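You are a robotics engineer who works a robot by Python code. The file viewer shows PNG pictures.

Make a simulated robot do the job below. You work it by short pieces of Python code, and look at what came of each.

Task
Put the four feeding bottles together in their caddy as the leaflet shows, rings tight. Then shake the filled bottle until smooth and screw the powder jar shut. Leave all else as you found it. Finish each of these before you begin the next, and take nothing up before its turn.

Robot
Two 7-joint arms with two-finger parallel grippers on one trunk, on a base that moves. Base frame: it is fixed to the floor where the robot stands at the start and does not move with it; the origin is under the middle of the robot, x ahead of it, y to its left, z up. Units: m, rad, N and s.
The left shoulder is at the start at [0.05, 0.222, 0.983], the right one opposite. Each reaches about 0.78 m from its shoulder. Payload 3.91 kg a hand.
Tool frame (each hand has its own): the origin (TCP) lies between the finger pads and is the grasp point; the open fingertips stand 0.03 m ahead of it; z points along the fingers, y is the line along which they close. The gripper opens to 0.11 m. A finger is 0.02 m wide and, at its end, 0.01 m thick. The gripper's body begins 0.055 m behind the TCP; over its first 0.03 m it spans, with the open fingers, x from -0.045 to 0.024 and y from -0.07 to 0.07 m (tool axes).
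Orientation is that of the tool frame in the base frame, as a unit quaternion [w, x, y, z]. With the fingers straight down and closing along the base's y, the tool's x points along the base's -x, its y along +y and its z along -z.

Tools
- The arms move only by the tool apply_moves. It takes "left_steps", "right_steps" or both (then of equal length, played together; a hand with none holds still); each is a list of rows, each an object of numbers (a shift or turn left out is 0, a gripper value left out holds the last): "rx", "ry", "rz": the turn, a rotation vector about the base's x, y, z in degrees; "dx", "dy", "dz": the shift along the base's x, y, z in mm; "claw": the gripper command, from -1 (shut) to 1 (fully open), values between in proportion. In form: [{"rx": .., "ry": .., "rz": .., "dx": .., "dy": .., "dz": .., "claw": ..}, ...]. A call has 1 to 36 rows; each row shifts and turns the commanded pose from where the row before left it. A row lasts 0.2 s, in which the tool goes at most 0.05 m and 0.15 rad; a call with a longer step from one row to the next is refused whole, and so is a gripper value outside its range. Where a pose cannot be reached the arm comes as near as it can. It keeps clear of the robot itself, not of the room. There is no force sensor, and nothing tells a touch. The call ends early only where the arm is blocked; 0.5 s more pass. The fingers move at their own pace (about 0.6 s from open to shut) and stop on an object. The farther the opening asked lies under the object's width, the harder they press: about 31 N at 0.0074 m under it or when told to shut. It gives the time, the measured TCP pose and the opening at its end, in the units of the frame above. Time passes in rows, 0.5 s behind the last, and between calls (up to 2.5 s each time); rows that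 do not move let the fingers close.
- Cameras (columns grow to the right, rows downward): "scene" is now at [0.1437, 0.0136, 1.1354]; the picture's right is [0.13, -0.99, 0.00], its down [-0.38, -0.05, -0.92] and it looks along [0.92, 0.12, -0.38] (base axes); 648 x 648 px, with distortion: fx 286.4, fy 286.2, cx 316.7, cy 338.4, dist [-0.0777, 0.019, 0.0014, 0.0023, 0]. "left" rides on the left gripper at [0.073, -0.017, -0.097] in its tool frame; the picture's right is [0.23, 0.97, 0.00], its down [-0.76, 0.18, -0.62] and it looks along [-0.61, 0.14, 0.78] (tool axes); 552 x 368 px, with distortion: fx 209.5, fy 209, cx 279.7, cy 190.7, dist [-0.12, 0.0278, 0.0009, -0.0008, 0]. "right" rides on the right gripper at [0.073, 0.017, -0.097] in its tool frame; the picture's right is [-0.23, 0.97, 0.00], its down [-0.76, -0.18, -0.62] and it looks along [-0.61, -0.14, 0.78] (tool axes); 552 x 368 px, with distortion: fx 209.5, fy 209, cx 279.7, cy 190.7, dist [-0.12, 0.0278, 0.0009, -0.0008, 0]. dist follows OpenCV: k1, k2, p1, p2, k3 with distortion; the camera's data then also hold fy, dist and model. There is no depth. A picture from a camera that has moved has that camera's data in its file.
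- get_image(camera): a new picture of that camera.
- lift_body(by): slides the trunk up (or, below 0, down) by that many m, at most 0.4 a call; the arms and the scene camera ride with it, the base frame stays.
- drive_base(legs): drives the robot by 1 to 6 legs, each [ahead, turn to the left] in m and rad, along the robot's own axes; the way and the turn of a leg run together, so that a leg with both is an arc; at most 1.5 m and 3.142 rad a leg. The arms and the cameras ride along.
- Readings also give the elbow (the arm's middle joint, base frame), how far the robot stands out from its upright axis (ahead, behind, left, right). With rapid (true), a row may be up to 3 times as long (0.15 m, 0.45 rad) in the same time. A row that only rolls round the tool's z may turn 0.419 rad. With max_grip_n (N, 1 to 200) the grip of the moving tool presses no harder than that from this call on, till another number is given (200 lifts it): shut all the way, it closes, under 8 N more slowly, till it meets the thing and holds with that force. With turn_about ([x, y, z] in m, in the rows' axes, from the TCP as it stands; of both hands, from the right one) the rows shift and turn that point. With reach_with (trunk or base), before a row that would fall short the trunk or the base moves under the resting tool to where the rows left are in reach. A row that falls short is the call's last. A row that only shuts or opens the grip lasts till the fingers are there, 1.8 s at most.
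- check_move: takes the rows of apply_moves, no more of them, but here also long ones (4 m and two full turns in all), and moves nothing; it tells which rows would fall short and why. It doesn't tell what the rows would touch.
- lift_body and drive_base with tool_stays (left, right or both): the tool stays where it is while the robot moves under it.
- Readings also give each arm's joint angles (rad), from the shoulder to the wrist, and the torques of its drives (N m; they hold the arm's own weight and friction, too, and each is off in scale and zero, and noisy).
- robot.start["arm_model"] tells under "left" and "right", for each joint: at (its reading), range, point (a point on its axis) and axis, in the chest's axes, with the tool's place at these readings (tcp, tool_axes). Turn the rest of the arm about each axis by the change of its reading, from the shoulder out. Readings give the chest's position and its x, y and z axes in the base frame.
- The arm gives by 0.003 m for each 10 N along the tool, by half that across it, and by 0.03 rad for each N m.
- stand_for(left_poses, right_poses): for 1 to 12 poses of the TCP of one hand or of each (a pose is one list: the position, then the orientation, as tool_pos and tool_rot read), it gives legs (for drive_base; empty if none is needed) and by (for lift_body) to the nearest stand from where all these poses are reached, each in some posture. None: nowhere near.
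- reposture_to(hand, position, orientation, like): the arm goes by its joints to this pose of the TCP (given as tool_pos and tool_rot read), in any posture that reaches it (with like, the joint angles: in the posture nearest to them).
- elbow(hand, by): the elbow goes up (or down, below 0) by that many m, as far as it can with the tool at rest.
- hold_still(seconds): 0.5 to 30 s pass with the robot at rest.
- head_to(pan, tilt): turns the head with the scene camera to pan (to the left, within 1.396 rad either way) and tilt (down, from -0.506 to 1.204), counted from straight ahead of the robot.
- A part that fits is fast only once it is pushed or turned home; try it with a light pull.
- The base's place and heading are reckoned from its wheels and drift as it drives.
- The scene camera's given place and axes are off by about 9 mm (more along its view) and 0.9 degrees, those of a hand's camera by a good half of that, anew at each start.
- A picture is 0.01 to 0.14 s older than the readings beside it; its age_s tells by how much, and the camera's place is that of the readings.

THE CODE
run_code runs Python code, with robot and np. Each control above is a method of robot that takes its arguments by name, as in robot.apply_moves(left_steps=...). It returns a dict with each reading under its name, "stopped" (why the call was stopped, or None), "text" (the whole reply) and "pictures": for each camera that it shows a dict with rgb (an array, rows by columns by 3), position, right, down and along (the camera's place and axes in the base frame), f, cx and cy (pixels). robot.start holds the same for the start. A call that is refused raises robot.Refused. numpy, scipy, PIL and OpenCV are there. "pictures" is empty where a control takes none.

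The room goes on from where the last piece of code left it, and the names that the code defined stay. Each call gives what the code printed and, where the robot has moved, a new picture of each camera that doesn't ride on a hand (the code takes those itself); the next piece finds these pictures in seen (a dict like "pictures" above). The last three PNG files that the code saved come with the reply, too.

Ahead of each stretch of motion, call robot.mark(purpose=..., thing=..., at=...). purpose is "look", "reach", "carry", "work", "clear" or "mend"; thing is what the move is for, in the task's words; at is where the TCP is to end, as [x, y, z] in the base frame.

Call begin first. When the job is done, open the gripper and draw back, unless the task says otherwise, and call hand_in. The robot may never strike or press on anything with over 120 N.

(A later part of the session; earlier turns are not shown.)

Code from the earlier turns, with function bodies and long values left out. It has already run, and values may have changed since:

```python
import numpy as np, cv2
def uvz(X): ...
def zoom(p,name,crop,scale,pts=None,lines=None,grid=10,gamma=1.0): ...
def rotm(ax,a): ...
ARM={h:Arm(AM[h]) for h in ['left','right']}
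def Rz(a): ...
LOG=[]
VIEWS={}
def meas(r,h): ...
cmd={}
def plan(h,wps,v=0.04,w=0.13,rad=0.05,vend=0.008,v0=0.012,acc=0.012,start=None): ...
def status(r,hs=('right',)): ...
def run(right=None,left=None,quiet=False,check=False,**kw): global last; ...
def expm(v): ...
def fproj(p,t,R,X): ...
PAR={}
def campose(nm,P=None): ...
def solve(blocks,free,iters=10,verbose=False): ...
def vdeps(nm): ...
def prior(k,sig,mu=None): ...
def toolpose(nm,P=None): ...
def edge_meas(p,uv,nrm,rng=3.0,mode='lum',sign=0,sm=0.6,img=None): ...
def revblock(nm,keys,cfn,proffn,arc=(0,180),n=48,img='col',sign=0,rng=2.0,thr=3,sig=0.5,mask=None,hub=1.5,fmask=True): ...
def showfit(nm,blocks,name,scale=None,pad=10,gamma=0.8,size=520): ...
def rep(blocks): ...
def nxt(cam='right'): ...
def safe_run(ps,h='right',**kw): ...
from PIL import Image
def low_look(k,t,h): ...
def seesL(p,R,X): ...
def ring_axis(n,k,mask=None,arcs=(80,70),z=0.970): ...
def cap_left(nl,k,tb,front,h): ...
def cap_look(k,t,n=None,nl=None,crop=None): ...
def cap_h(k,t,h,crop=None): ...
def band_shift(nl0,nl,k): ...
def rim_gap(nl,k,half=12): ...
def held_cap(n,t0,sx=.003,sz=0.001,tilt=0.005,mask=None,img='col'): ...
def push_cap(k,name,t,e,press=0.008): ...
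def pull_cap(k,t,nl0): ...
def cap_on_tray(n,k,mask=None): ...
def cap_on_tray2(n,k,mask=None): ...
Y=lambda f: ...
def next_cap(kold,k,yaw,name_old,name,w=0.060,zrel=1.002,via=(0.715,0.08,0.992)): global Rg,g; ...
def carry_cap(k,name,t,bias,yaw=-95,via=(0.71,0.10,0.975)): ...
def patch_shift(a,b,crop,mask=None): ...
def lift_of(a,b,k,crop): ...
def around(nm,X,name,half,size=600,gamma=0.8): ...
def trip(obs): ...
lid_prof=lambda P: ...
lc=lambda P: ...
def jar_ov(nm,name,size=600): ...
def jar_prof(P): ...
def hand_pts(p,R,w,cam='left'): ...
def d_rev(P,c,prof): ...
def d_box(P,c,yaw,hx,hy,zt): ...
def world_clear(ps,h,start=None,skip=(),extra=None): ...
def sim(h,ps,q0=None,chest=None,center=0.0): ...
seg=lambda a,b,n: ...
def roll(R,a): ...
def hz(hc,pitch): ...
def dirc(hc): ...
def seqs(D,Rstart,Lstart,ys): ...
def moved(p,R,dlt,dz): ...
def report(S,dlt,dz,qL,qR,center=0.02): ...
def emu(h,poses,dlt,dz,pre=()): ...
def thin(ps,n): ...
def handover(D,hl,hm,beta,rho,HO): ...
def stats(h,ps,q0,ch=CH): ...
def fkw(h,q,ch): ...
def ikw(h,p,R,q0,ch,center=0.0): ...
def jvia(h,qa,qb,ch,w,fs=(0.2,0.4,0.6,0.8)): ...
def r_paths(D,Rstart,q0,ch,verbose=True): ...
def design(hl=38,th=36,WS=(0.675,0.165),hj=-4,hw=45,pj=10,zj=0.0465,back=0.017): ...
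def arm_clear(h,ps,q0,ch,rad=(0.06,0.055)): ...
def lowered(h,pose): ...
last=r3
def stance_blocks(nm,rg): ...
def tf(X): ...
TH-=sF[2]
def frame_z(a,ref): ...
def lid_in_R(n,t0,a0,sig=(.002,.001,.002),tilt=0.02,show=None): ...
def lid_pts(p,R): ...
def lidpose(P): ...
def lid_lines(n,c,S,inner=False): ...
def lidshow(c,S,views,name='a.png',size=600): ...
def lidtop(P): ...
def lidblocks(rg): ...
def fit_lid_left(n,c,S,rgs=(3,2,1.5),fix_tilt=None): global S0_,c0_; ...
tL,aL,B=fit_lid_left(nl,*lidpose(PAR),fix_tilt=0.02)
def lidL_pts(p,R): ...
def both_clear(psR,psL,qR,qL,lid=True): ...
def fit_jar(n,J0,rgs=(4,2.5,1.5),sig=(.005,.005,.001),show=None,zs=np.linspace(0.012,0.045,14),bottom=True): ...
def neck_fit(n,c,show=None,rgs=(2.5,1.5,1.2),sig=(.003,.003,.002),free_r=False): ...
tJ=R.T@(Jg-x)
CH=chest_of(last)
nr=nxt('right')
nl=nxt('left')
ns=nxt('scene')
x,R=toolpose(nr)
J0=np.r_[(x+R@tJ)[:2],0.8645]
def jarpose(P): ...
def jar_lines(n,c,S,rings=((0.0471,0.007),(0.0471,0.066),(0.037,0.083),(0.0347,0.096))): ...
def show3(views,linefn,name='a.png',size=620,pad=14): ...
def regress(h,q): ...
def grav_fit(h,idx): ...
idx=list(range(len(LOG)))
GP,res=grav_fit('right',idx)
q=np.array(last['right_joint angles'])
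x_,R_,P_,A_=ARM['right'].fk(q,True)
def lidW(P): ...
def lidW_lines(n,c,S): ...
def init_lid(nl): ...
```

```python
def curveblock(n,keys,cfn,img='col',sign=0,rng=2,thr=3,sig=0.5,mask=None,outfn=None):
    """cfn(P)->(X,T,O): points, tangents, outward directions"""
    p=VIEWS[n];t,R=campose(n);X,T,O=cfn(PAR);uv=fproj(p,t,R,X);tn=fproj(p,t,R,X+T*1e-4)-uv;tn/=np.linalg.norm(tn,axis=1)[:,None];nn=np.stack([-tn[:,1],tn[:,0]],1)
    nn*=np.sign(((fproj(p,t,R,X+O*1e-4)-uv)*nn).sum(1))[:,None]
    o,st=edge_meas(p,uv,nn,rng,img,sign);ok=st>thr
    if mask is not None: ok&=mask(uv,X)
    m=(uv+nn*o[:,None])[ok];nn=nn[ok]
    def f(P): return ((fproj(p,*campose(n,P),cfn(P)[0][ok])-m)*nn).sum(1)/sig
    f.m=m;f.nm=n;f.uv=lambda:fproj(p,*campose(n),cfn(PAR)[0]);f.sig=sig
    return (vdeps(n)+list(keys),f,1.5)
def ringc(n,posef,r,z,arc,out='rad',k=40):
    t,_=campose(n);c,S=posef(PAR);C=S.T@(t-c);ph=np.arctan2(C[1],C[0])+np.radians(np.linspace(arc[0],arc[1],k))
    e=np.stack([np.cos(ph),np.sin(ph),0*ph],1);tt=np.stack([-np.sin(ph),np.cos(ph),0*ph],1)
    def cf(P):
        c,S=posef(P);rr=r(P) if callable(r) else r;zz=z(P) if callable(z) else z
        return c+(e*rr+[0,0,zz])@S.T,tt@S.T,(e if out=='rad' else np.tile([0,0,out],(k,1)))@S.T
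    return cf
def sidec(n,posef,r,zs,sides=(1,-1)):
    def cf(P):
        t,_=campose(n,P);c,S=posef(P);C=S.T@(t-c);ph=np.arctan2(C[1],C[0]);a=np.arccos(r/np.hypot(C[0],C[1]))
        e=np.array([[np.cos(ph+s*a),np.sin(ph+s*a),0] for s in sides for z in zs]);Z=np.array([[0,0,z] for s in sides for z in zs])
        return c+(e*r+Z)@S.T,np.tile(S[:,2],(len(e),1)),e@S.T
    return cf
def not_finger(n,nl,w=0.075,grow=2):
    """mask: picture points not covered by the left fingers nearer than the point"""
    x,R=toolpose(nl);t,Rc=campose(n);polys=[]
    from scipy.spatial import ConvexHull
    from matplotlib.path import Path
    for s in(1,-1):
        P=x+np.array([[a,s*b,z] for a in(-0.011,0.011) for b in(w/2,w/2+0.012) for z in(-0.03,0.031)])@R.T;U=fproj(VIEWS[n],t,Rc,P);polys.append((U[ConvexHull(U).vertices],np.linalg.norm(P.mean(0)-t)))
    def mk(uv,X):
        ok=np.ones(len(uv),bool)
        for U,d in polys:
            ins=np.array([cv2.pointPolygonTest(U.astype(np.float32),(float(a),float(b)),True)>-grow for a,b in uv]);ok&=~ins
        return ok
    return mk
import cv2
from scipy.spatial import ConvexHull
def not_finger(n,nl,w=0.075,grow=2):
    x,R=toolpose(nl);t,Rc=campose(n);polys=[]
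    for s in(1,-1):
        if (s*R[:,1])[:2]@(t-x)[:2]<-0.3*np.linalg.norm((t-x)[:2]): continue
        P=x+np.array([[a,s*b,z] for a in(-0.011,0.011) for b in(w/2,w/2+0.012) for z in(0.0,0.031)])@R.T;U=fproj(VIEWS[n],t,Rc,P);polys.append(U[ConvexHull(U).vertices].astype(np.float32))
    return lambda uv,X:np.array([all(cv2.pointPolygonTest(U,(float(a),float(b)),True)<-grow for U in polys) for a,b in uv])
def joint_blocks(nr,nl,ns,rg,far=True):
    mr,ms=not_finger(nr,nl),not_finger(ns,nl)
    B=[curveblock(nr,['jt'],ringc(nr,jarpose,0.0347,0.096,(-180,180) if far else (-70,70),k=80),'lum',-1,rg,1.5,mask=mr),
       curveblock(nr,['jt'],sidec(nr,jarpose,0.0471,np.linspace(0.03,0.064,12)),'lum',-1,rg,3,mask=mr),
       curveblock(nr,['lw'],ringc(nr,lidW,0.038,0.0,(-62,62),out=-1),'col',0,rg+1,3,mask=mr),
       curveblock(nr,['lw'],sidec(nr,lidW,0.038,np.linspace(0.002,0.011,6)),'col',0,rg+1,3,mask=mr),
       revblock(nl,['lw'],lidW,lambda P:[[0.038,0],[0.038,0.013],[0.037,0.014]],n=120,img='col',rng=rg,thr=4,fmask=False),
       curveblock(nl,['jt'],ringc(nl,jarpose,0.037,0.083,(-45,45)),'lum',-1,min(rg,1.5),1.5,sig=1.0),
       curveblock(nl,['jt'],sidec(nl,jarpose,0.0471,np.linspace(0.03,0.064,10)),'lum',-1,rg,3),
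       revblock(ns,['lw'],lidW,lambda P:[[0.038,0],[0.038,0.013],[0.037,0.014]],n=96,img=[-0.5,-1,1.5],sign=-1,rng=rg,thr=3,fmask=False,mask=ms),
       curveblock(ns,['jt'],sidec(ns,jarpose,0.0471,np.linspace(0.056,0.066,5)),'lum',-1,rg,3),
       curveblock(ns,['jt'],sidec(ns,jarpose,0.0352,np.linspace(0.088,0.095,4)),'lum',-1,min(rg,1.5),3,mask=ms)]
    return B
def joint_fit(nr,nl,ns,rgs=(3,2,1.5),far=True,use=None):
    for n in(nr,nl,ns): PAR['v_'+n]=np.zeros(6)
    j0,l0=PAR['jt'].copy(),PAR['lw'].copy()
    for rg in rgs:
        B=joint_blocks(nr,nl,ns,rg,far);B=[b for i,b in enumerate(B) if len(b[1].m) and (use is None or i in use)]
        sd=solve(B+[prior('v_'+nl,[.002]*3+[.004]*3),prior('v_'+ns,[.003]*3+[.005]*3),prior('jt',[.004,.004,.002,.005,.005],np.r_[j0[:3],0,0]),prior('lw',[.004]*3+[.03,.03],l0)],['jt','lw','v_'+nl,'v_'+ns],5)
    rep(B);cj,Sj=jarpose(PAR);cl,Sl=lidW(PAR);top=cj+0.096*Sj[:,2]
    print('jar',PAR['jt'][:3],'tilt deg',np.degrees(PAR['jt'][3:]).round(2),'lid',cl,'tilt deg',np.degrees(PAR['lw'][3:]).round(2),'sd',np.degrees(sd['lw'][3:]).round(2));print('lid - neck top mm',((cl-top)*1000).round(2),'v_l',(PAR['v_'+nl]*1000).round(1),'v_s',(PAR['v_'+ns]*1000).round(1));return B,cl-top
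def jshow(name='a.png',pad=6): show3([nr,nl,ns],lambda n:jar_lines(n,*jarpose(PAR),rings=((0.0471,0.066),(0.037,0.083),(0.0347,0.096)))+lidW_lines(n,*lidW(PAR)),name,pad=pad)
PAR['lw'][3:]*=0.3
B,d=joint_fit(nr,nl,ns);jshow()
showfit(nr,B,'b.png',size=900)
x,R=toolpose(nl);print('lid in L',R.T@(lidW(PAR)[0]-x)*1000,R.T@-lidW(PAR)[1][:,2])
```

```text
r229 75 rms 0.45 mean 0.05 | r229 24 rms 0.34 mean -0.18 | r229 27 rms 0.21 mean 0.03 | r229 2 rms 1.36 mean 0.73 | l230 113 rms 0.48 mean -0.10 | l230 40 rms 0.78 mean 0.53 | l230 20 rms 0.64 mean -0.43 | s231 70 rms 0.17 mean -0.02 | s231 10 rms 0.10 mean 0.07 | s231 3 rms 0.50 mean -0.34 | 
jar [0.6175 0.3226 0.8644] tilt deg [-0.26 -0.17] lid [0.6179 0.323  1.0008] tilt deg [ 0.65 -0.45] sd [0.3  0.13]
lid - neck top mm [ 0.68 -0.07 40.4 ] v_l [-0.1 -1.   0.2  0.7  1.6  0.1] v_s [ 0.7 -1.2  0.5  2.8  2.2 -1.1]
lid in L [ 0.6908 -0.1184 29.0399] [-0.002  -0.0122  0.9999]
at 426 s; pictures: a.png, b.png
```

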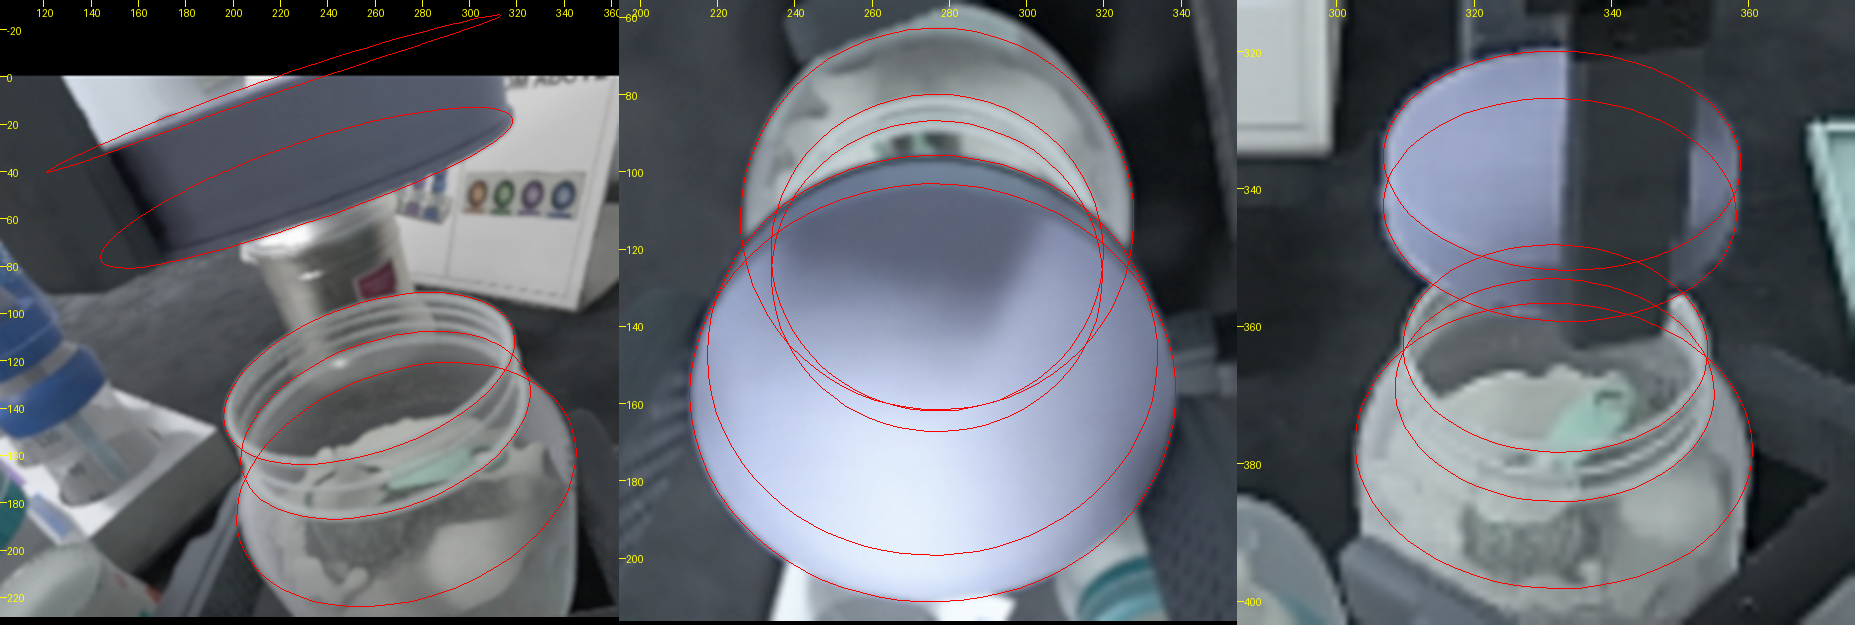

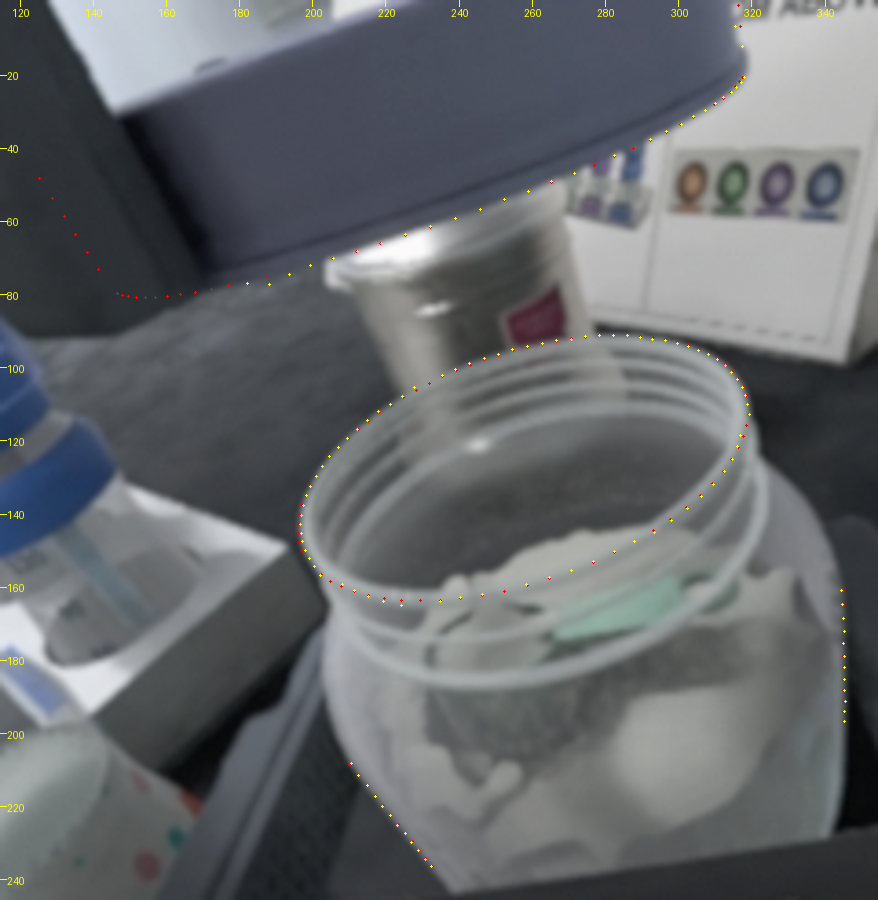

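```python
p,R,w=cmd['left'];tgt=p-np.r_[d[:2],d[2]-0.003]
ps=plan('left',[(tgt,R,w)],v=0.016,v0=0.008,vend=0.004)
print(len(ps),both_clear([cmd['right']]*len(ps),ps,np.array(last['right_joint angles']),np.array(last['left_joint angles'])).T)
robot.mark(purpose='carry',thing='powder jar lid',at=[float(v) for v in tgt-[0,0,0.01]])
r=safe_run(ps,'left');status(r,['right'])
nr=nxt('right');nl=nxt('left');ns=nxt('scene')
PAR['lw'][:3]+=tgt-p
B,d=joint_fit(nr,nl,ns,far=False,use=[0,1,2,3,4,7,8]);jshow()
showfit(nr,B,'b.png',size=900)
```

```text
4 [[ 25  25  25  25]
 [ 38  42  35  32]
 [110 106 104 103]
 [148 135 125 121]]
t=426.6 left pos [0.6165 0.323  0.9921] err mm [-0.1  0.2  0. ] deg [0.41 0.01 0.07] w 0.0749
   q [ 1.92 -0.31 -1.99  1.02  2.14 -1.34  2.68] tau [13.89  3.56  4.02 -3.26 -0.15  0.01  0.04] elb [0.39 0.49 1.24] chest z 1.1496
t=426.6 right pos [0.6093 0.3102 0.9167] err mm [-0.1  0.3  6.7] deg [ 0.25 -0.29 -0.1 ] w 0.0926
   q [ 1.14  1.12 -1.96  2.25 -0.87 -0.82 -1.13] tau [ 8.2   1.77  1.69 -0.34  0.48  0.49 -0.05] elb [ 0.56 -0.1   1.08] chest z 1.1496
r232 48 rms 0.45 mean 0.06 | r232 24 rms 0.17 mean -0.01 | r232 27 rms 0.34 mean -0.04 | r232 6 rms 2.01 mean 1.27 | l233 118 rms 0.26 mean -0.02 | s234 55 rms 0.17 mean -0.01 | s234 10 rms 0.16 mean 0.02 | 
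jar [0.6173 0.3226 0.8657] tilt deg [-0.22  0.13] lid [0.6172 0.3224 0.9636] tilt deg [ 1.48 -0.23] sd [0.36 0.31]
lid - neck top mm [-0.29 -0.6   1.91] v_l [-0.2 -0.5  1.3 -3.5 -1.7  0.1] v_s [-0.8 -1.3  1.5  1.1  0.4 -1. ]
at 427 s; pictures: scene, a.png, b.png
```

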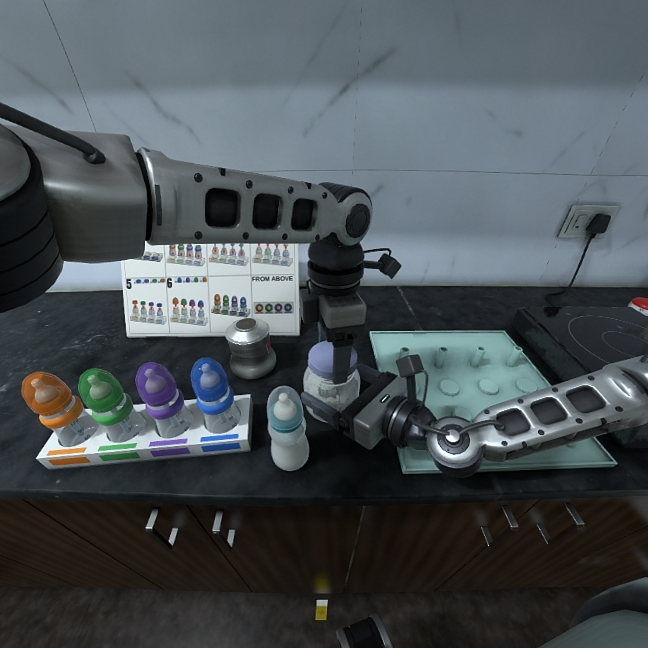

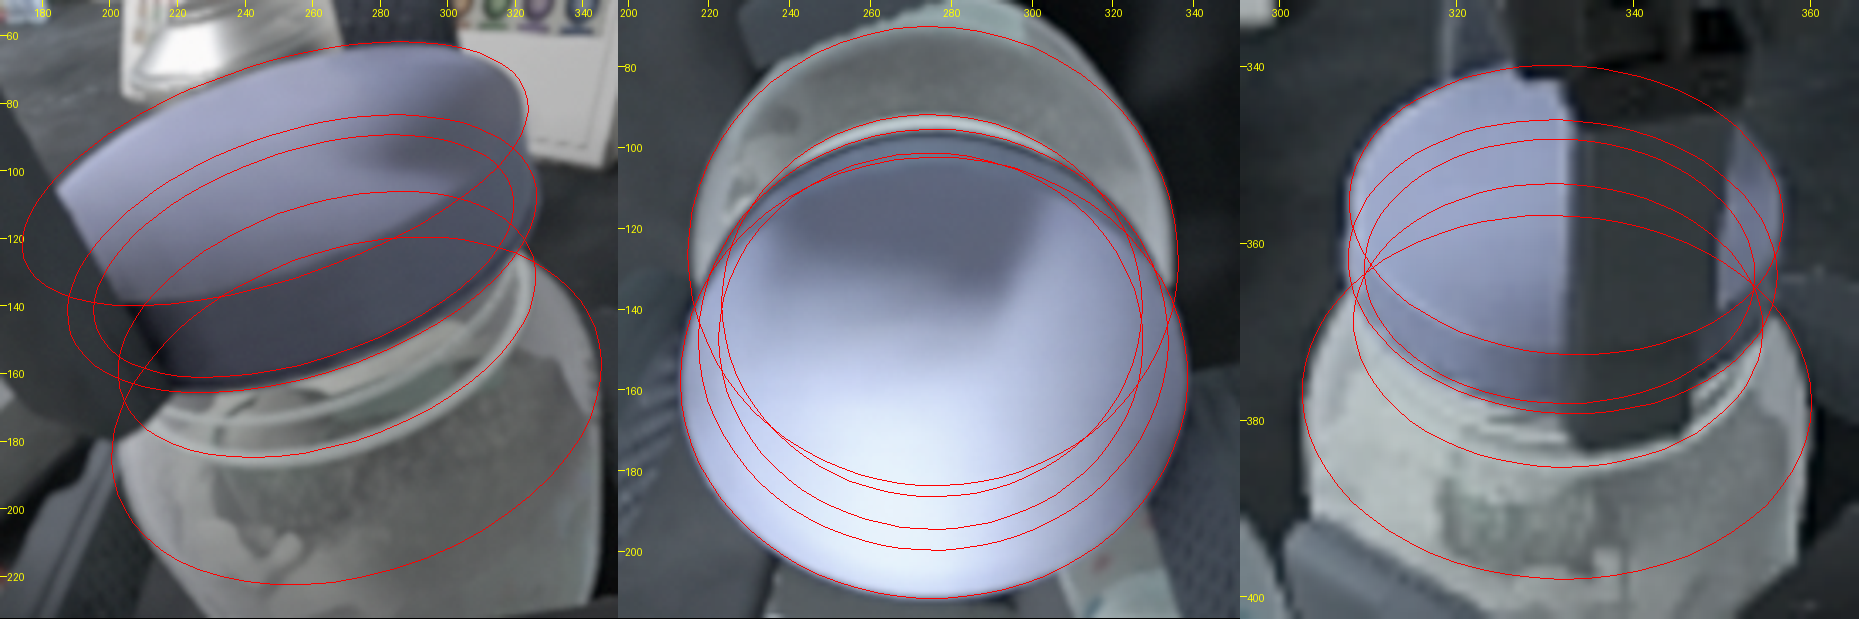

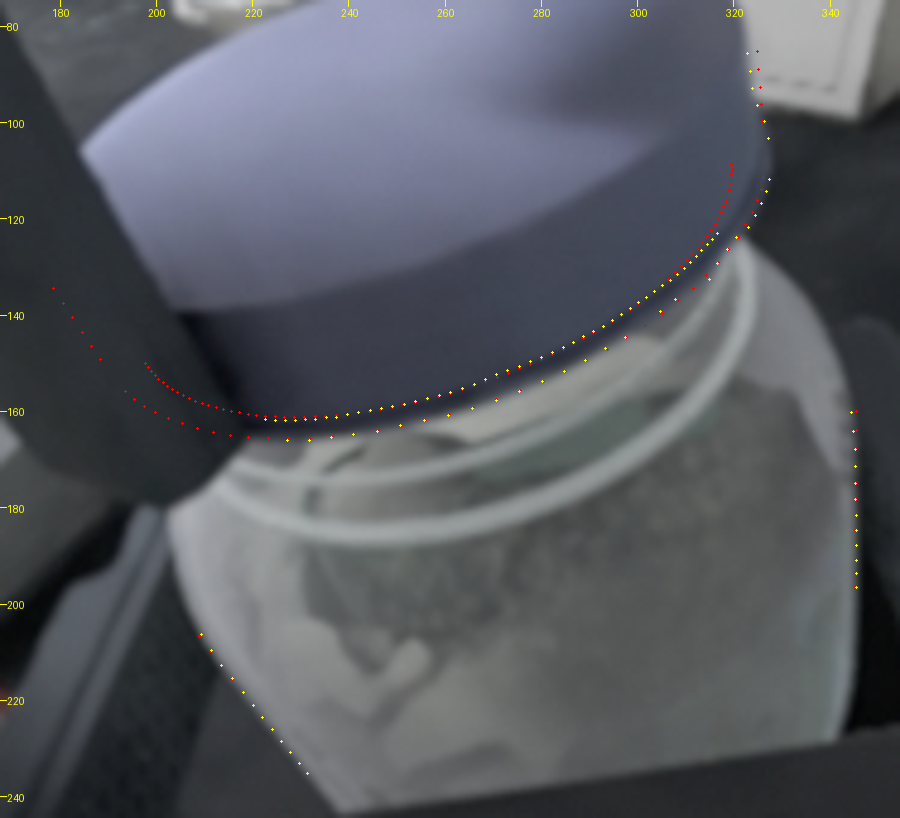

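```python
def rel_fit(nr,nl,ns,rgs=(2.5,1.5,1.2),show=True):
    for n in(nr,nl,ns): PAR['v_'+n]=np.zeros(6)
    mr,ms=not_finger(nr,nl,grow=3),not_finger(ns,nl);l0=PAR['lw'].copy();j0=PAR['jt'].copy()
    for rg in rgs:
        B=[curveblock(nr,['jt'],sidec(nr,jarpose,0.0471,np.linspace(0.03,0.064,12)),'lum',-1,rg,3,mask=mr),
           curveblock(nr,['jt','bd'],ringc(nr,jarpose,lambda P:P['bd'][0],lambda P:P['bd'][1],(-65,65),out=-1),'lum',-1,min(rg,1.5),3,mask=mr),
           curveblock(nr,['lw','ls'],ringc(nr,lidW,lambda P:P['ls'][0],0.0,(-65,65),out=-1),'lum',1,rg,3,mask=mr),
           curveblock(nr,['lw','ls'],ringc(nr,lidW,lambda P:P['ls'][1],lambda P:P['ls'][2],(75,285),k=60),'col',0,rg,4,mask=mr),
           curveblock(nr,['lw','ls'],ringc(nr,lidW,lambda P:P['ls'][1],lambda P:P['ls'][2],(-50,50),out=-1),'lum',-1,rg,3,mask=mr),
           revblock(nl,['lw','ls'],lidW,lambda P:[[P['ls'][0],0],[P['ls'][1],P['ls'][2]]],n=120,img='col',rng=rg,thr=4,fmask=False),
           curveblock(nl,['jt'],sidec(nl,jarpose,0.0471,np.linspace(0.03,0.060,10)),'lum',-1,rg,3),
           revblock(ns,['lw','ls'],lidW,lambda P:[[P['ls'][0],0],[P['ls'][1],P['ls'][2]]],n=96,img=[-0.5,-1,1.5],sign=-1,rng=rg,thr=3,fmask=False,mask=ms),
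           curveblock(ns,['jt'],sidec(ns,jarpose,0.0471,np.linspace(0.056,0.066,5)),'lum',-1,rg,3)]
        B=[b for b in B if len(b[1].m)]
        sd=solve(B+[prior('v_'+nl,[.002]*3+[.004]*3),prior('v_'+ns,[.003]*3+[.005]*3),prior('jt',[.003,.003,.002,.004,.004],np.r_[j0[:3],0,0]),prior('lw',[.004]*3+[.03,.03],l0),prior('ls',[.0003,.0003,.0005],[0.0386,0.0375,0.0138])],['jt','lw','ls','v_'+nl,'v_'+ns],5)
    rep(B);cj,Sj=jarpose(PAR);cl,Sl=lidW(PAR);top=cj+0.096*Sj[:,2]
    print('jar',PAR['jt'][:3],'tilt',np.degrees(PAR['jt'][3:]).round(2),'lid',cl,'tilt',np.degrees(PAR['lw'][3:]).round(2),'ls',PAR['ls']);print('lid - neck top mm',((cl-top)*1000).round(2),'v_l',(PAR['v_'+nl]*1000).round(1),'v_s',(PAR['v_'+ns]*1000).round(1))
    if show: showfit(nr,B,'b.png',size=900)
    return B,cl-top
# bead of the neck from the earlier, uncovered view
PAR['jt']=np.array([0.6175,0.3226,0.8644,np.radians(-0.26),np.radians(-0.17)]);PAR['bd']=np.array([0.037,0.0818])
for rg in(2,1.5,1):
    Bb=[curveblock('r229',['bd'],ringc('r229',jarpose,lambda P:P['bd'][0],lambda P:P['bd'][1],(-70,70),out=-1),'lum',-1,rg,3)];solve(Bb,['bd'],4)
rep(Bb);print(PAR['bd'])
PAR['ls']=np.array([0.0386,0.0375,0.0138]);PAR['lw'][3:]=[0.01,-0.005]
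B,d=rel_fit(nr,nl,ns)
x,R=toolpose(nl);print('lid in L',R.T@(lidW(PAR)[0]-x)*1000,R.T@-lidW(PAR)[1][:,2])
```

```text
r229 35 rms 0.46 mean -0.13 | 
[0.0359 0.0809]
r232 24 rms 0.26 mean -0.11 | r232 36 rms 0.29 mean 0.06 | r232 20 rms 0.30 mean -0.09 | r232 47 rms 0.21 mean -0.03 | r232 25 rms 0.26 mean 0.03 | l233 119 rms 0.13 mean -0.01 | l233 20 rms 0.07 mean -0.03 | s234 53 rms 0.09 mean 0.01 | s234 10 rms 0.20 mean 0.01 | 
jar [0.6174 0.3229 0.8645] tilt [-0.12  0.06] lid [0.6171 0.3227 0.963 ] tilt [ 0.05 -0.68] ls [0.0384 0.0372 0.0137]
lid - neck top mm [-0.37 -0.35  2.5 ] v_l [ 0.4 -0.5 -0.7 -0.1  4.1  0. ] v_s [-1.3 -0.2 -0.  -1.8 -0.6 -0. ]
lid in L [ 0.6554 -0.1343 28.3107] [ 0.0118 -0.0134  0.9998]
at 427 s; pictures: b.png
```

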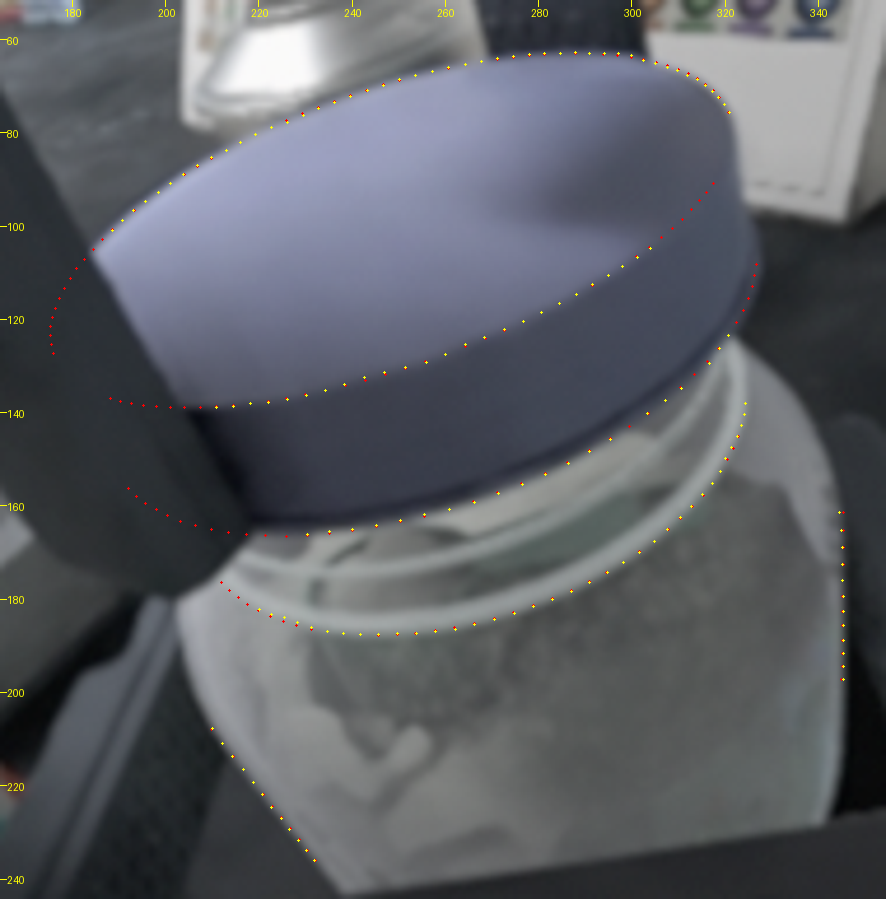

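```python
GPL,resL=grav_fit('left',list(range(len(LOG))))
def lres(r=None):
    r=r or last;q=np.array(r['left_joint angles']);return np.array(r['left_joint torques'])-np.c_[regress('left',q),np.eye(7)]@GPL
p,R,w=cmd['left'];c=p+[0.0004,0.0003,0]
ps=[[np.r_[c[:2],z],R,w] for z in(0.9905,0.988,0.9858,0.984)]
robot.mark(purpose='carry',thing='powder jar lid',at=[float(v) for v in ps[-1][0]])
print(lres().round(2))
r=safe_run(ps,'left');status(r,['right']);print(lres().round(2))
nr=nxt('right');nl=nxt('left');ns=nxt('scene')
PAR['lw'][:3]+=meas(r,'left')[0]-np.array(LOG[-2][0]['left_tool_pos'])
B,d=rel_fit(nr,nl,ns)
```

```text
[ 0.09  0.39 -0.23  0.09 -0.09  0.04  0.02]
t=428.1 left pos [0.6176 0.3238 0.9833] err mm [ 0.6  0.7 -0.7] deg [0.32 0.07 0.07] w 0.0749
   q [ 1.91 -0.31 -1.99  1.02  2.13 -1.33  2.69] tau [13.61  2.5   3.9  -3.66 -0.11 -0.04 -0.01] elb [0.39 0.49 1.23] chest z 1.1496
t=428.1 right pos [0.6094 0.3104 0.9166] err mm [-0.   0.5  6.6] deg [ 0.25 -0.29 -0.1 ] w 0.0926
   q [ 1.14  1.12 -1.96  2.25 -0.87 -0.83 -1.13] tau [ 8.11  1.14  1.87 -0.48  0.53  0.45 -0.05] elb [ 0.56 -0.1   1.08] chest z 1.1496
[-0.24 -0.53 -0.38 -0.36 -0.05 -0.01 -0.03]
r235 24 rms 0.25 mean -0.08 | r235 32 rms 0.24 mean -0.01 | r235 24 rms 0.56 mean -0.07 | r235 49 rms 0.19 mean -0.02 | r235 25 rms 0.12 mean 0.02 | l236 119 rms 0.15 mean -0.00 | l236 20 rms 0.07 mean -0.02 | s237 53 rms 0.12 mean -0.02 | s237 10 rms 0.27 mean 0.09 | 
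jar [0.6175 0.3231 0.8645] tilt [-0.15  0.01] lid [0.6175 0.3233 0.9552] tilt [ 0.05 -0.6 ] ls [0.0384 0.0372 0.0134]
lid - neck top mm [-0.06 -0.06 -5.29] v_l [-0.6 -0.4 -1.3 -1.   2.7  0.2] v_s [-0.3  0.2 -0.1 -2.6  0.1  0.3]
at 429 s; pictures: scene, b.png
```

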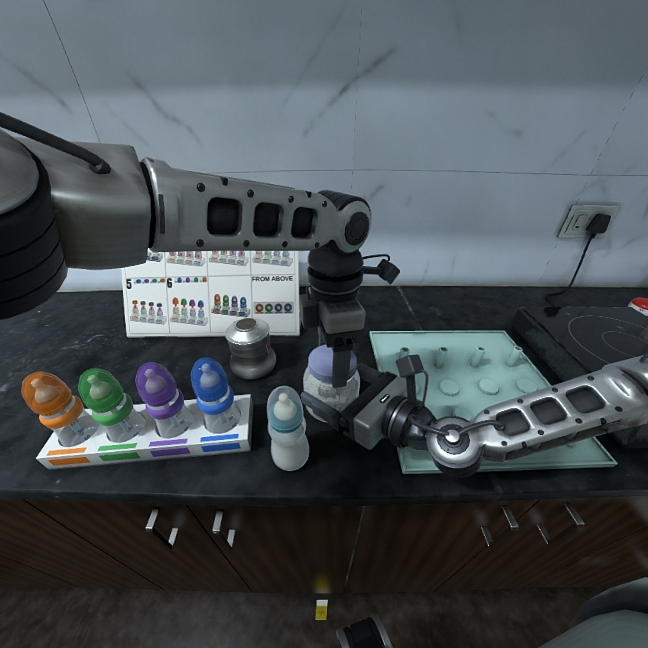

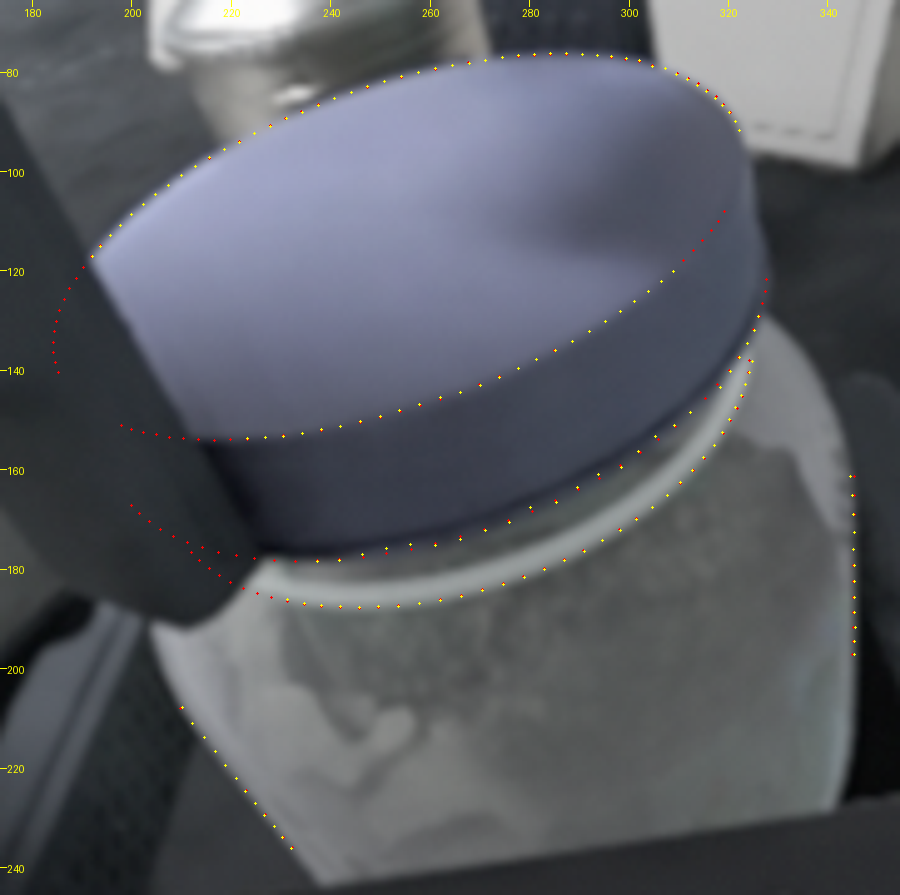

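```python
def lscrew(deg,dz,t=(0.0005,-0.0001),step=0.3,start=None):
    p,R,w=start or cmd['left'];tt=np.array([t[0],t[1],0]);ax=p+R@tt;a=np.radians(deg);n_=max(1,int(np.ceil(abs(a)/step)))
    return [[ax-(Rz(-a*s)@R)@tt+[0,0,dz*s],Rz(-a*s)@R,w] for s in np.linspace(0,1,n_+1)[1:]]
def look3(fit=True):
    global nr,nl,ns,B,d
    nr=nxt('right');nl=nxt('left');ns=nxt('scene')
    if fit:
        x,R=toolpose(nl);PAR['lw'][2]=(x+R@np.array([0.0006,0,0.0285]))[2];B,d=rel_fit(nr,nl,ns)
p,R,w=cmd['left']
ps=[[np.r_[p[:2],z],R,w] for z in(0.9822,0.9808)];ps+=lscrew(12,-0.0003,start=ps[-1]);ps+=lscrew(50,-0.0004,start=ps[-1])
qR=np.array(last['right_joint angles']);qL=np.array(last['left_joint angles'])
full=ps+lscrew(250,-0.003,start=ps[-1]);Rnow=[meas(last,'right')[0],cmd['right'][1],0.0926]
print(both_clear([Rnow]*len(full),full,qR,qL).T[0]);run(left=full,check=True)
robot.mark(purpose='work',thing='powder jar lid',at=[float(v) for v in ps[-1][0]])
r=safe_run(ps,'left');status(r,['right']);print(lres().round(2));look3()
```

```text
[14 13 22 22 22 23 21 11  7 10  8 12 10  6 17 20 20  5  7  4  5]
21 rows: every row is in reach
t=430.2 left pos [0.6177 0.325  0.9805] err mm [0.2 1.9 0.4] deg [ 0.41 -0.05 -0.18] w 0.0749
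   q [ 1.84 -0.29 -1.9   1.02  2.01 -1.38  1.63] tau [12.79  2.32  4.4  -1.76  0.29 -0.24 -0.09] elb [0.39 0.49 1.22] chest z 1.1481
t=430.2 right pos [0.6106 0.3096 0.9156] err mm [ 1.2 -0.3  5.6] deg [ 0.47 -0.56 -0.39] w 0.0927
   q [ 1.14  1.12 -1.96  2.25 -0.86 -0.83 -1.13] tau [ 8.32  2.32  1.3  -0.35  0.87  0.61 -0.03] elb [ 0.57 -0.1   1.08] chest z 1.1481
[-1.16 -0.11 -0.23  0.99  0.35 -0.19 -0.11]
r238 24 rms 0.18 mean -0.09 | r238 32 rms 0.18 mean 0.04 | r238 32 rms 0.36 mean 0.04 | r238 40 rms 0.14 mean 0.02 | r238 8 rms 0.35 mean 0.14 | l239 112 rms 0.10 mean -0.00 | l239 20 rms 0.04 mean 0.01 | s240 60 rms 0.24 mean -0.03 | s240 10 rms 0.14 mean 0.08 | 
jar [0.618  0.3225 0.8636] tilt [-0.14 -0.1 ] lid [0.6179 0.3233 0.9506] tilt [ 0.49 -0.33] ls [0.0384 0.0372 0.0137]
lid - neck top mm [ 0.11  0.61 -8.99] v_l [ 0.4 -0.9 -1.8 -1.   1.2 -0.1] v_s [-0.1 -1.1 -0.2 -0.9  1.  -0.9]
at 431 s; pictures: scene, b.png
```

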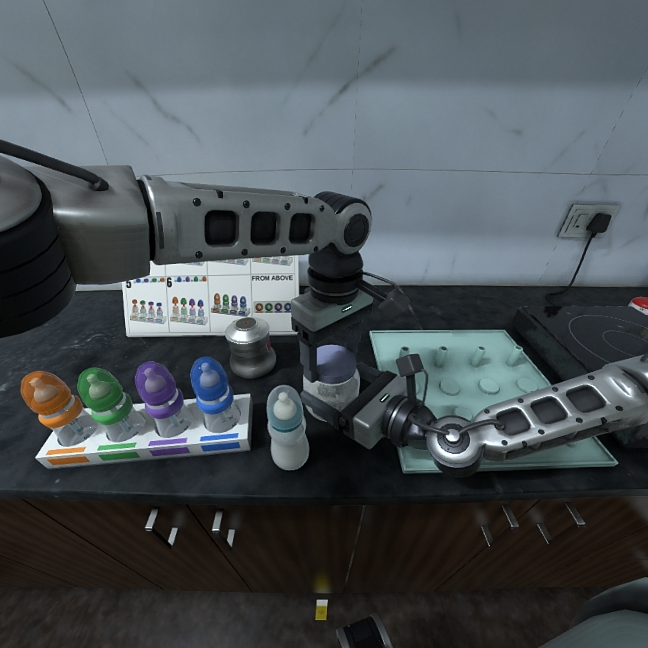

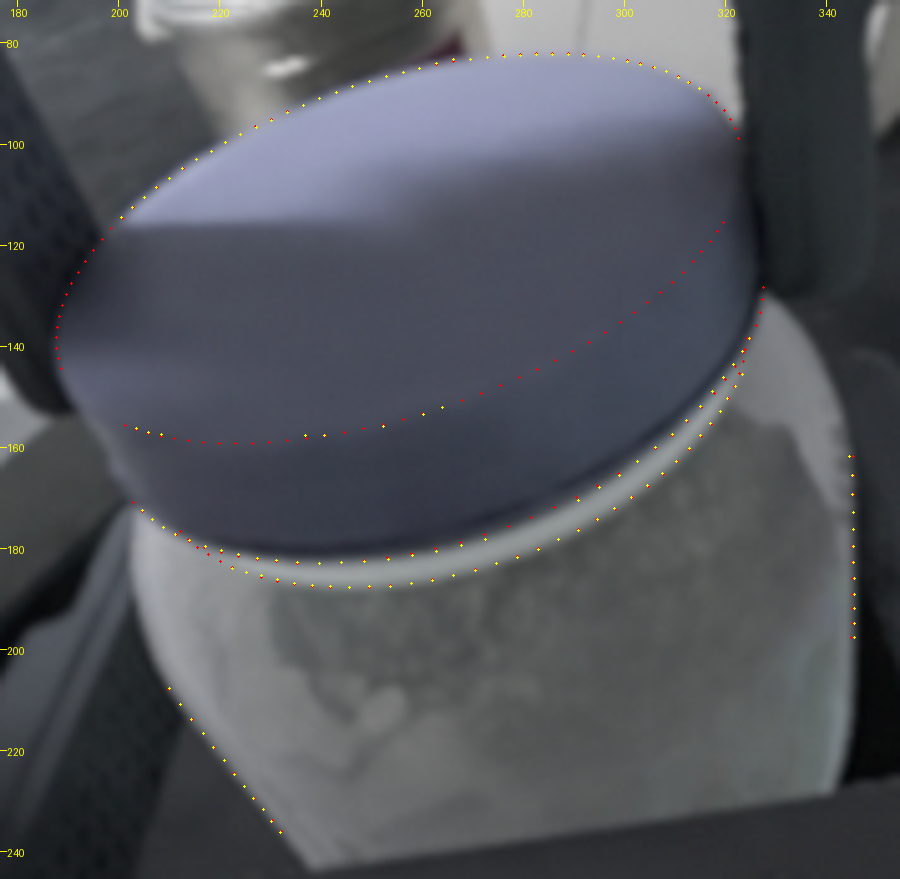

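```python
xr,Rr=toolpose(nr)
def boxlines(n,x,R,lo,hi):
    C=np.array([[a,b,c] for a in(lo[0],hi[0]) for b in(lo[1],hi[1]) for c in(lo[2],hi[2])]);U=fproj(VIEWS[n],*campose(n),x+C@R.T)
    return [U[[i,j]] for i in range(8) for j in range(i+1,8) if bin(i^j).count('1')==1]
tc,Rc=campose(nr)
L=boxlines(ns,tc,Rc,(-0.016,-0.016,-0.028),(0.016,0.016,0.0))
xl,Rl_=toolpose(nl);L+=boxlines(ns,xl,Rl_,(-0.024,-0.07,-0.10),(0.024,0.07,-0.055))
zoom(VIEWS[ns],'a.png',(280,270,460,440),5,lines=L,grid=20,gamma=0.6)
L=boxlines('l230',*campose('r229'),(-0.016,-0.016,-0.028),(0.016,0.016,0.0));zoom(VIEWS['l230'],'b.png',(330,0,552,180),4,lines=L,grid=20,gamma=0.7)
C=np.array([[a,b,c] for a in(-0.016,0.016) for b in(-0.016,0.016) for c in(-0.028,0)])@Rc.T+tc
print('housing corners radial/height',np.c_[np.linalg.norm(C[:,:2]-PAR['jt'][:2],axis=1),C[:,2]].round(3),'left body bottom',xl[2]+0.055)
```

```text
housing corners radial/height [[0.112 1.048]
 [0.093 1.028]
 [0.135 1.028]
 [0.116 1.007]
 [0.12  1.041]
 [0.102 1.021]
 [0.141 1.021]
 [0.122 1.   ]] left body bottom 1.0340592952862213
at 431 s; pictures: a.png, b.png
```

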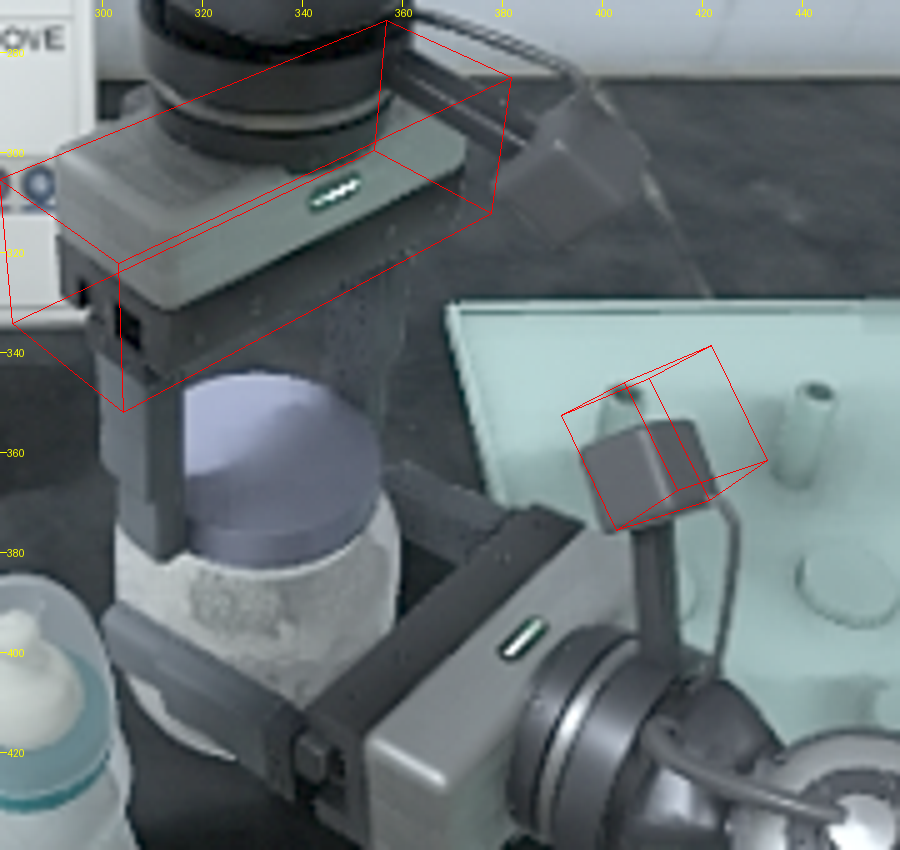

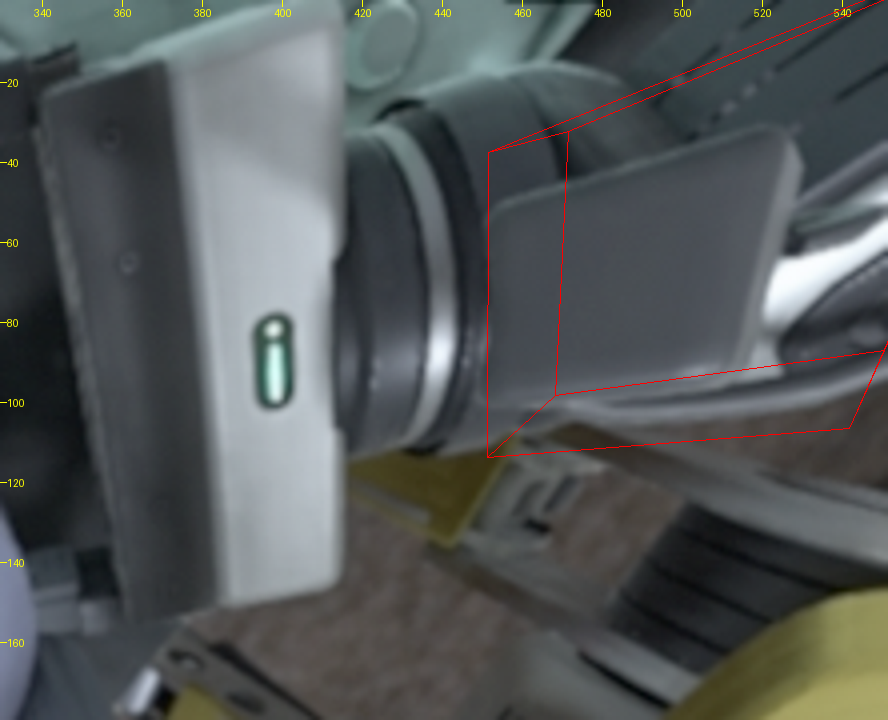

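```python
def recentre(k=0.7):
    e=meas(last,'left')[0]-cmd['left'][0];return np.r_[e[:2]*k,0]
st=list(cmd['left']);st[0]=st[0]+np.array([0.0003,0.0002,0])
ps=lscrew(140,-0.0018,start=st)
robot.mark(purpose='work',thing='powder jar lid',at=[float(v) for v in ps[-1][0]])
r=safe_run(ps,'left');status(r,['right']);print(lres().round(2));look3()
```

```text
t=432.9 left pos [0.6185 0.3237 0.9799] err mm [0.7 1.3 1.6] deg [-0.32 -0.33 -0.08] w 0.0749
   q [ 1.73 -0.26 -1.74  1.02  1.82 -1.47 -0.78] tau [13.68  3.02  4.25 -2.3  -0.43 -0.37 -0.1 ] elb [0.39 0.5  1.19] chest z 1.1476
t=432.9 right pos [0.6107 0.31   0.9155] err mm [1.3 0.1 5.5] deg [ 0.39 -0.24 -0.34] w 0.0927
   q [ 1.14  1.12 -1.96  2.25 -0.86 -0.83 -1.13] tau [ 8.    2.24  1.37  0.05  0.41  0.46 -0.18] elb [ 0.56 -0.1   1.08] chest z 1.1476
[-0.5   1.64 -0.82 -0.58 -0.35 -0.33 -0.12]
Traceback (most recent call last):
  File "code237", line 8, in look3
    x,R=toolpose(nl);PAR['lw'][2]=(x+R@np.array([0.0006,0,0.0285]))[2];B,d=rel_fit(nr,nl,ns)
        ~~~~~~~~^^^^
  File "code27", line 14, in toolpose
    P=P or PAR;t,R=campose(nm,P);tc,Rt=camtool(VIEWS[nm]['cam'],P);S=R@Rt.T;return t-S@tc,S
                   ~~~~~~~^^^^^^
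  File "code25", line 18, in campose
    P=P or PAR;p=VIEWS[nm];t,R=nominal(p)
                               ~~~~~~~^^^
  File "code25", line 4, in nominal
    Rcam=Rot.from_matrix(Rc(p)).as_matrix();t=np.array(p['position'],float)
                         ~~^^^
TypeError: 'numpy.ndarray' object is not callable
at 433 s; pictures: scene
```

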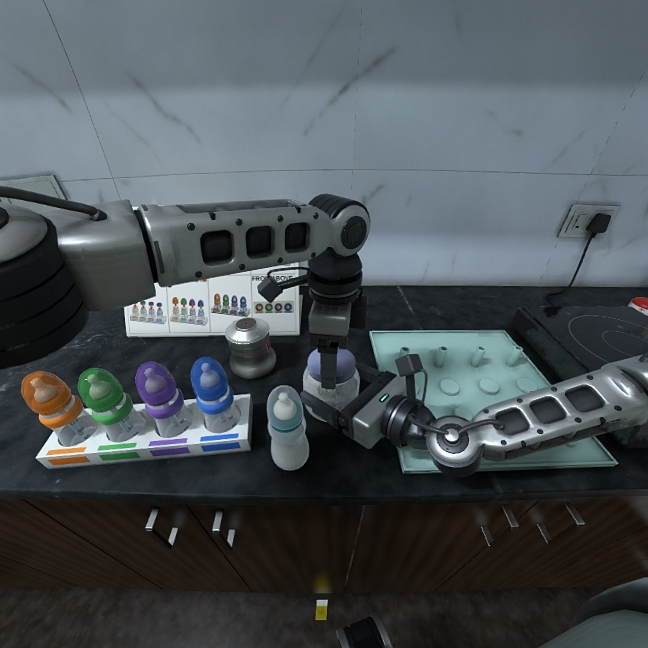

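```python
Rc=lambda p:np.stack([np.array(p['right'],float),np.array(p['down'],float),np.array(p['along'],float)],1)
x,R=toolpose(nl);PAR['lw'][2]=(x+R@np.array([0.0006,0,0.0285]))[2];B,d=rel_fit(nr,nl,ns)
print('lid in L',R.T@(lidW(PAR)[0]-x)*1000)
```

```text
r241 24 rms 0.23 mean -0.05 | r241 27 rms 0.19 mean 0.07 | r241 34 rms 0.30 mean -0.03 | r241 55 rms 0.25 mean -0.01 | r241 9 rms 0.25 mean 0.16 | l242 104 rms 0.22 mean -0.03 | l242 10 rms 0.25 mean -0.08 | s243 62 rms 0.14 mean 0.02 | s243 10 rms 0.16 mean -0.06 | 
jar [0.618  0.3227 0.8637] tilt [-0.15  0.06] lid [0.6182 0.3237 0.9489] tilt [-0.08  0.42] ls [0.0384 0.0374 0.0139]
lid - neck top mm [  0.1    0.75 -10.76] v_l [-0.5 -1.3 -1.3  2.6 -1.3 -0.3] v_s [-2.1 -1.1  0.8 -1.8  0.4 -0.6]
lid in L [-0.3078 -0.6886 30.2233]
at 433 s; pictures: b.png
```

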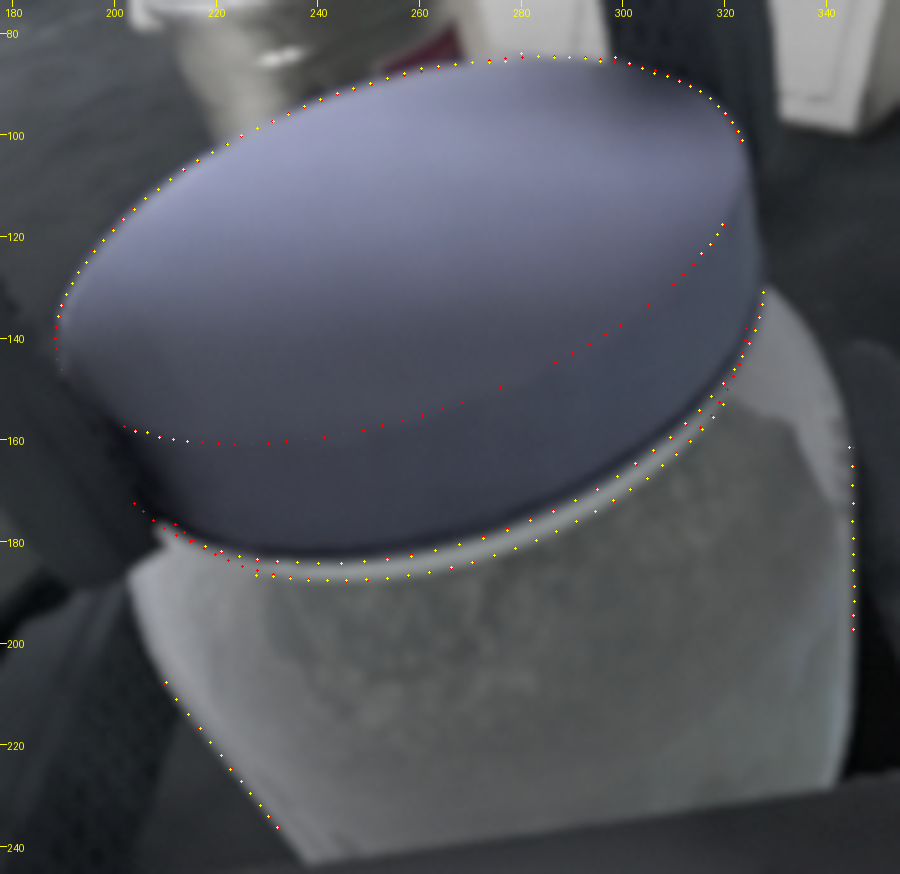

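```python
ps=lscrew(80,-0.0008,step=0.28);ps+=lscrew(38,-0.0002,step=0.17,start=ps[-1])
robot.mark(purpose='work',thing='powder jar lid',at=[float(v) for v in ps[-1][0]])
r=safe_run(ps,'left');status(r,['right']);print(lres().round(2));look3()
```

```text
t=435.6 left pos [0.6175 0.3239 0.9794] err mm [0.4 0.9 2.1] deg [-0.17  0.27  2.4 ] w 0.0745
   q [ 1.67 -0.26 -1.64  1.02  1.7  -1.54 -2.79] tau [13.97  1.6   3.78 -0.45 -0.64 -0.73 -1.18] elb [0.39 0.51 1.17] chest z 1.1475
t=435.6 right pos [0.6083 0.3108 0.9149] err mm [-1.1  0.9  4.9] deg [ 0.55 -0.33 -2.26] w 0.0915
   q [ 1.13  1.1  -1.95  2.25 -0.84 -0.88 -1.15] tau [ 9.61  3.44  2.54 -0.19 -0.33  0.65 -0.11] elb [ 0.57 -0.09  1.08] chest z 1.1475
[-0.26  0.8  -1.4   0.66 -0.57 -0.7  -1.2 ]
r244 24 rms 0.23 mean -0.08 | r244 11 rms 0.32 mean 0.09 | r244 26 rms 0.20 mean -0.05 | r244 35 rms 0.17 mean 0.01 | r244 4 rms 0.46 mean 0.29 | l245 104 rms 0.24 mean -0.02 | l245 19 rms 0.09 mean 0.01 | s246 73 rms 0.21 mean 0.01 | s246 10 rms 0.16 mean 0.01 | 
jar [0.617  0.3233 0.8635] tilt [-0.09  0.02] lid [0.617  0.3236 0.9493] tilt [-0.24  0.4 ] ls [0.0384 0.0372 0.0135]
lid - neck top mm [ -0.09   0.16 -10.21] v_l [-0.8 -0.5 -1.5 -3.   2.9  0.2] v_s [-2.1 -0.8  0.9 -0.2  0.7 -0.5]
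at 436 s; pictures: scene, b.png
```

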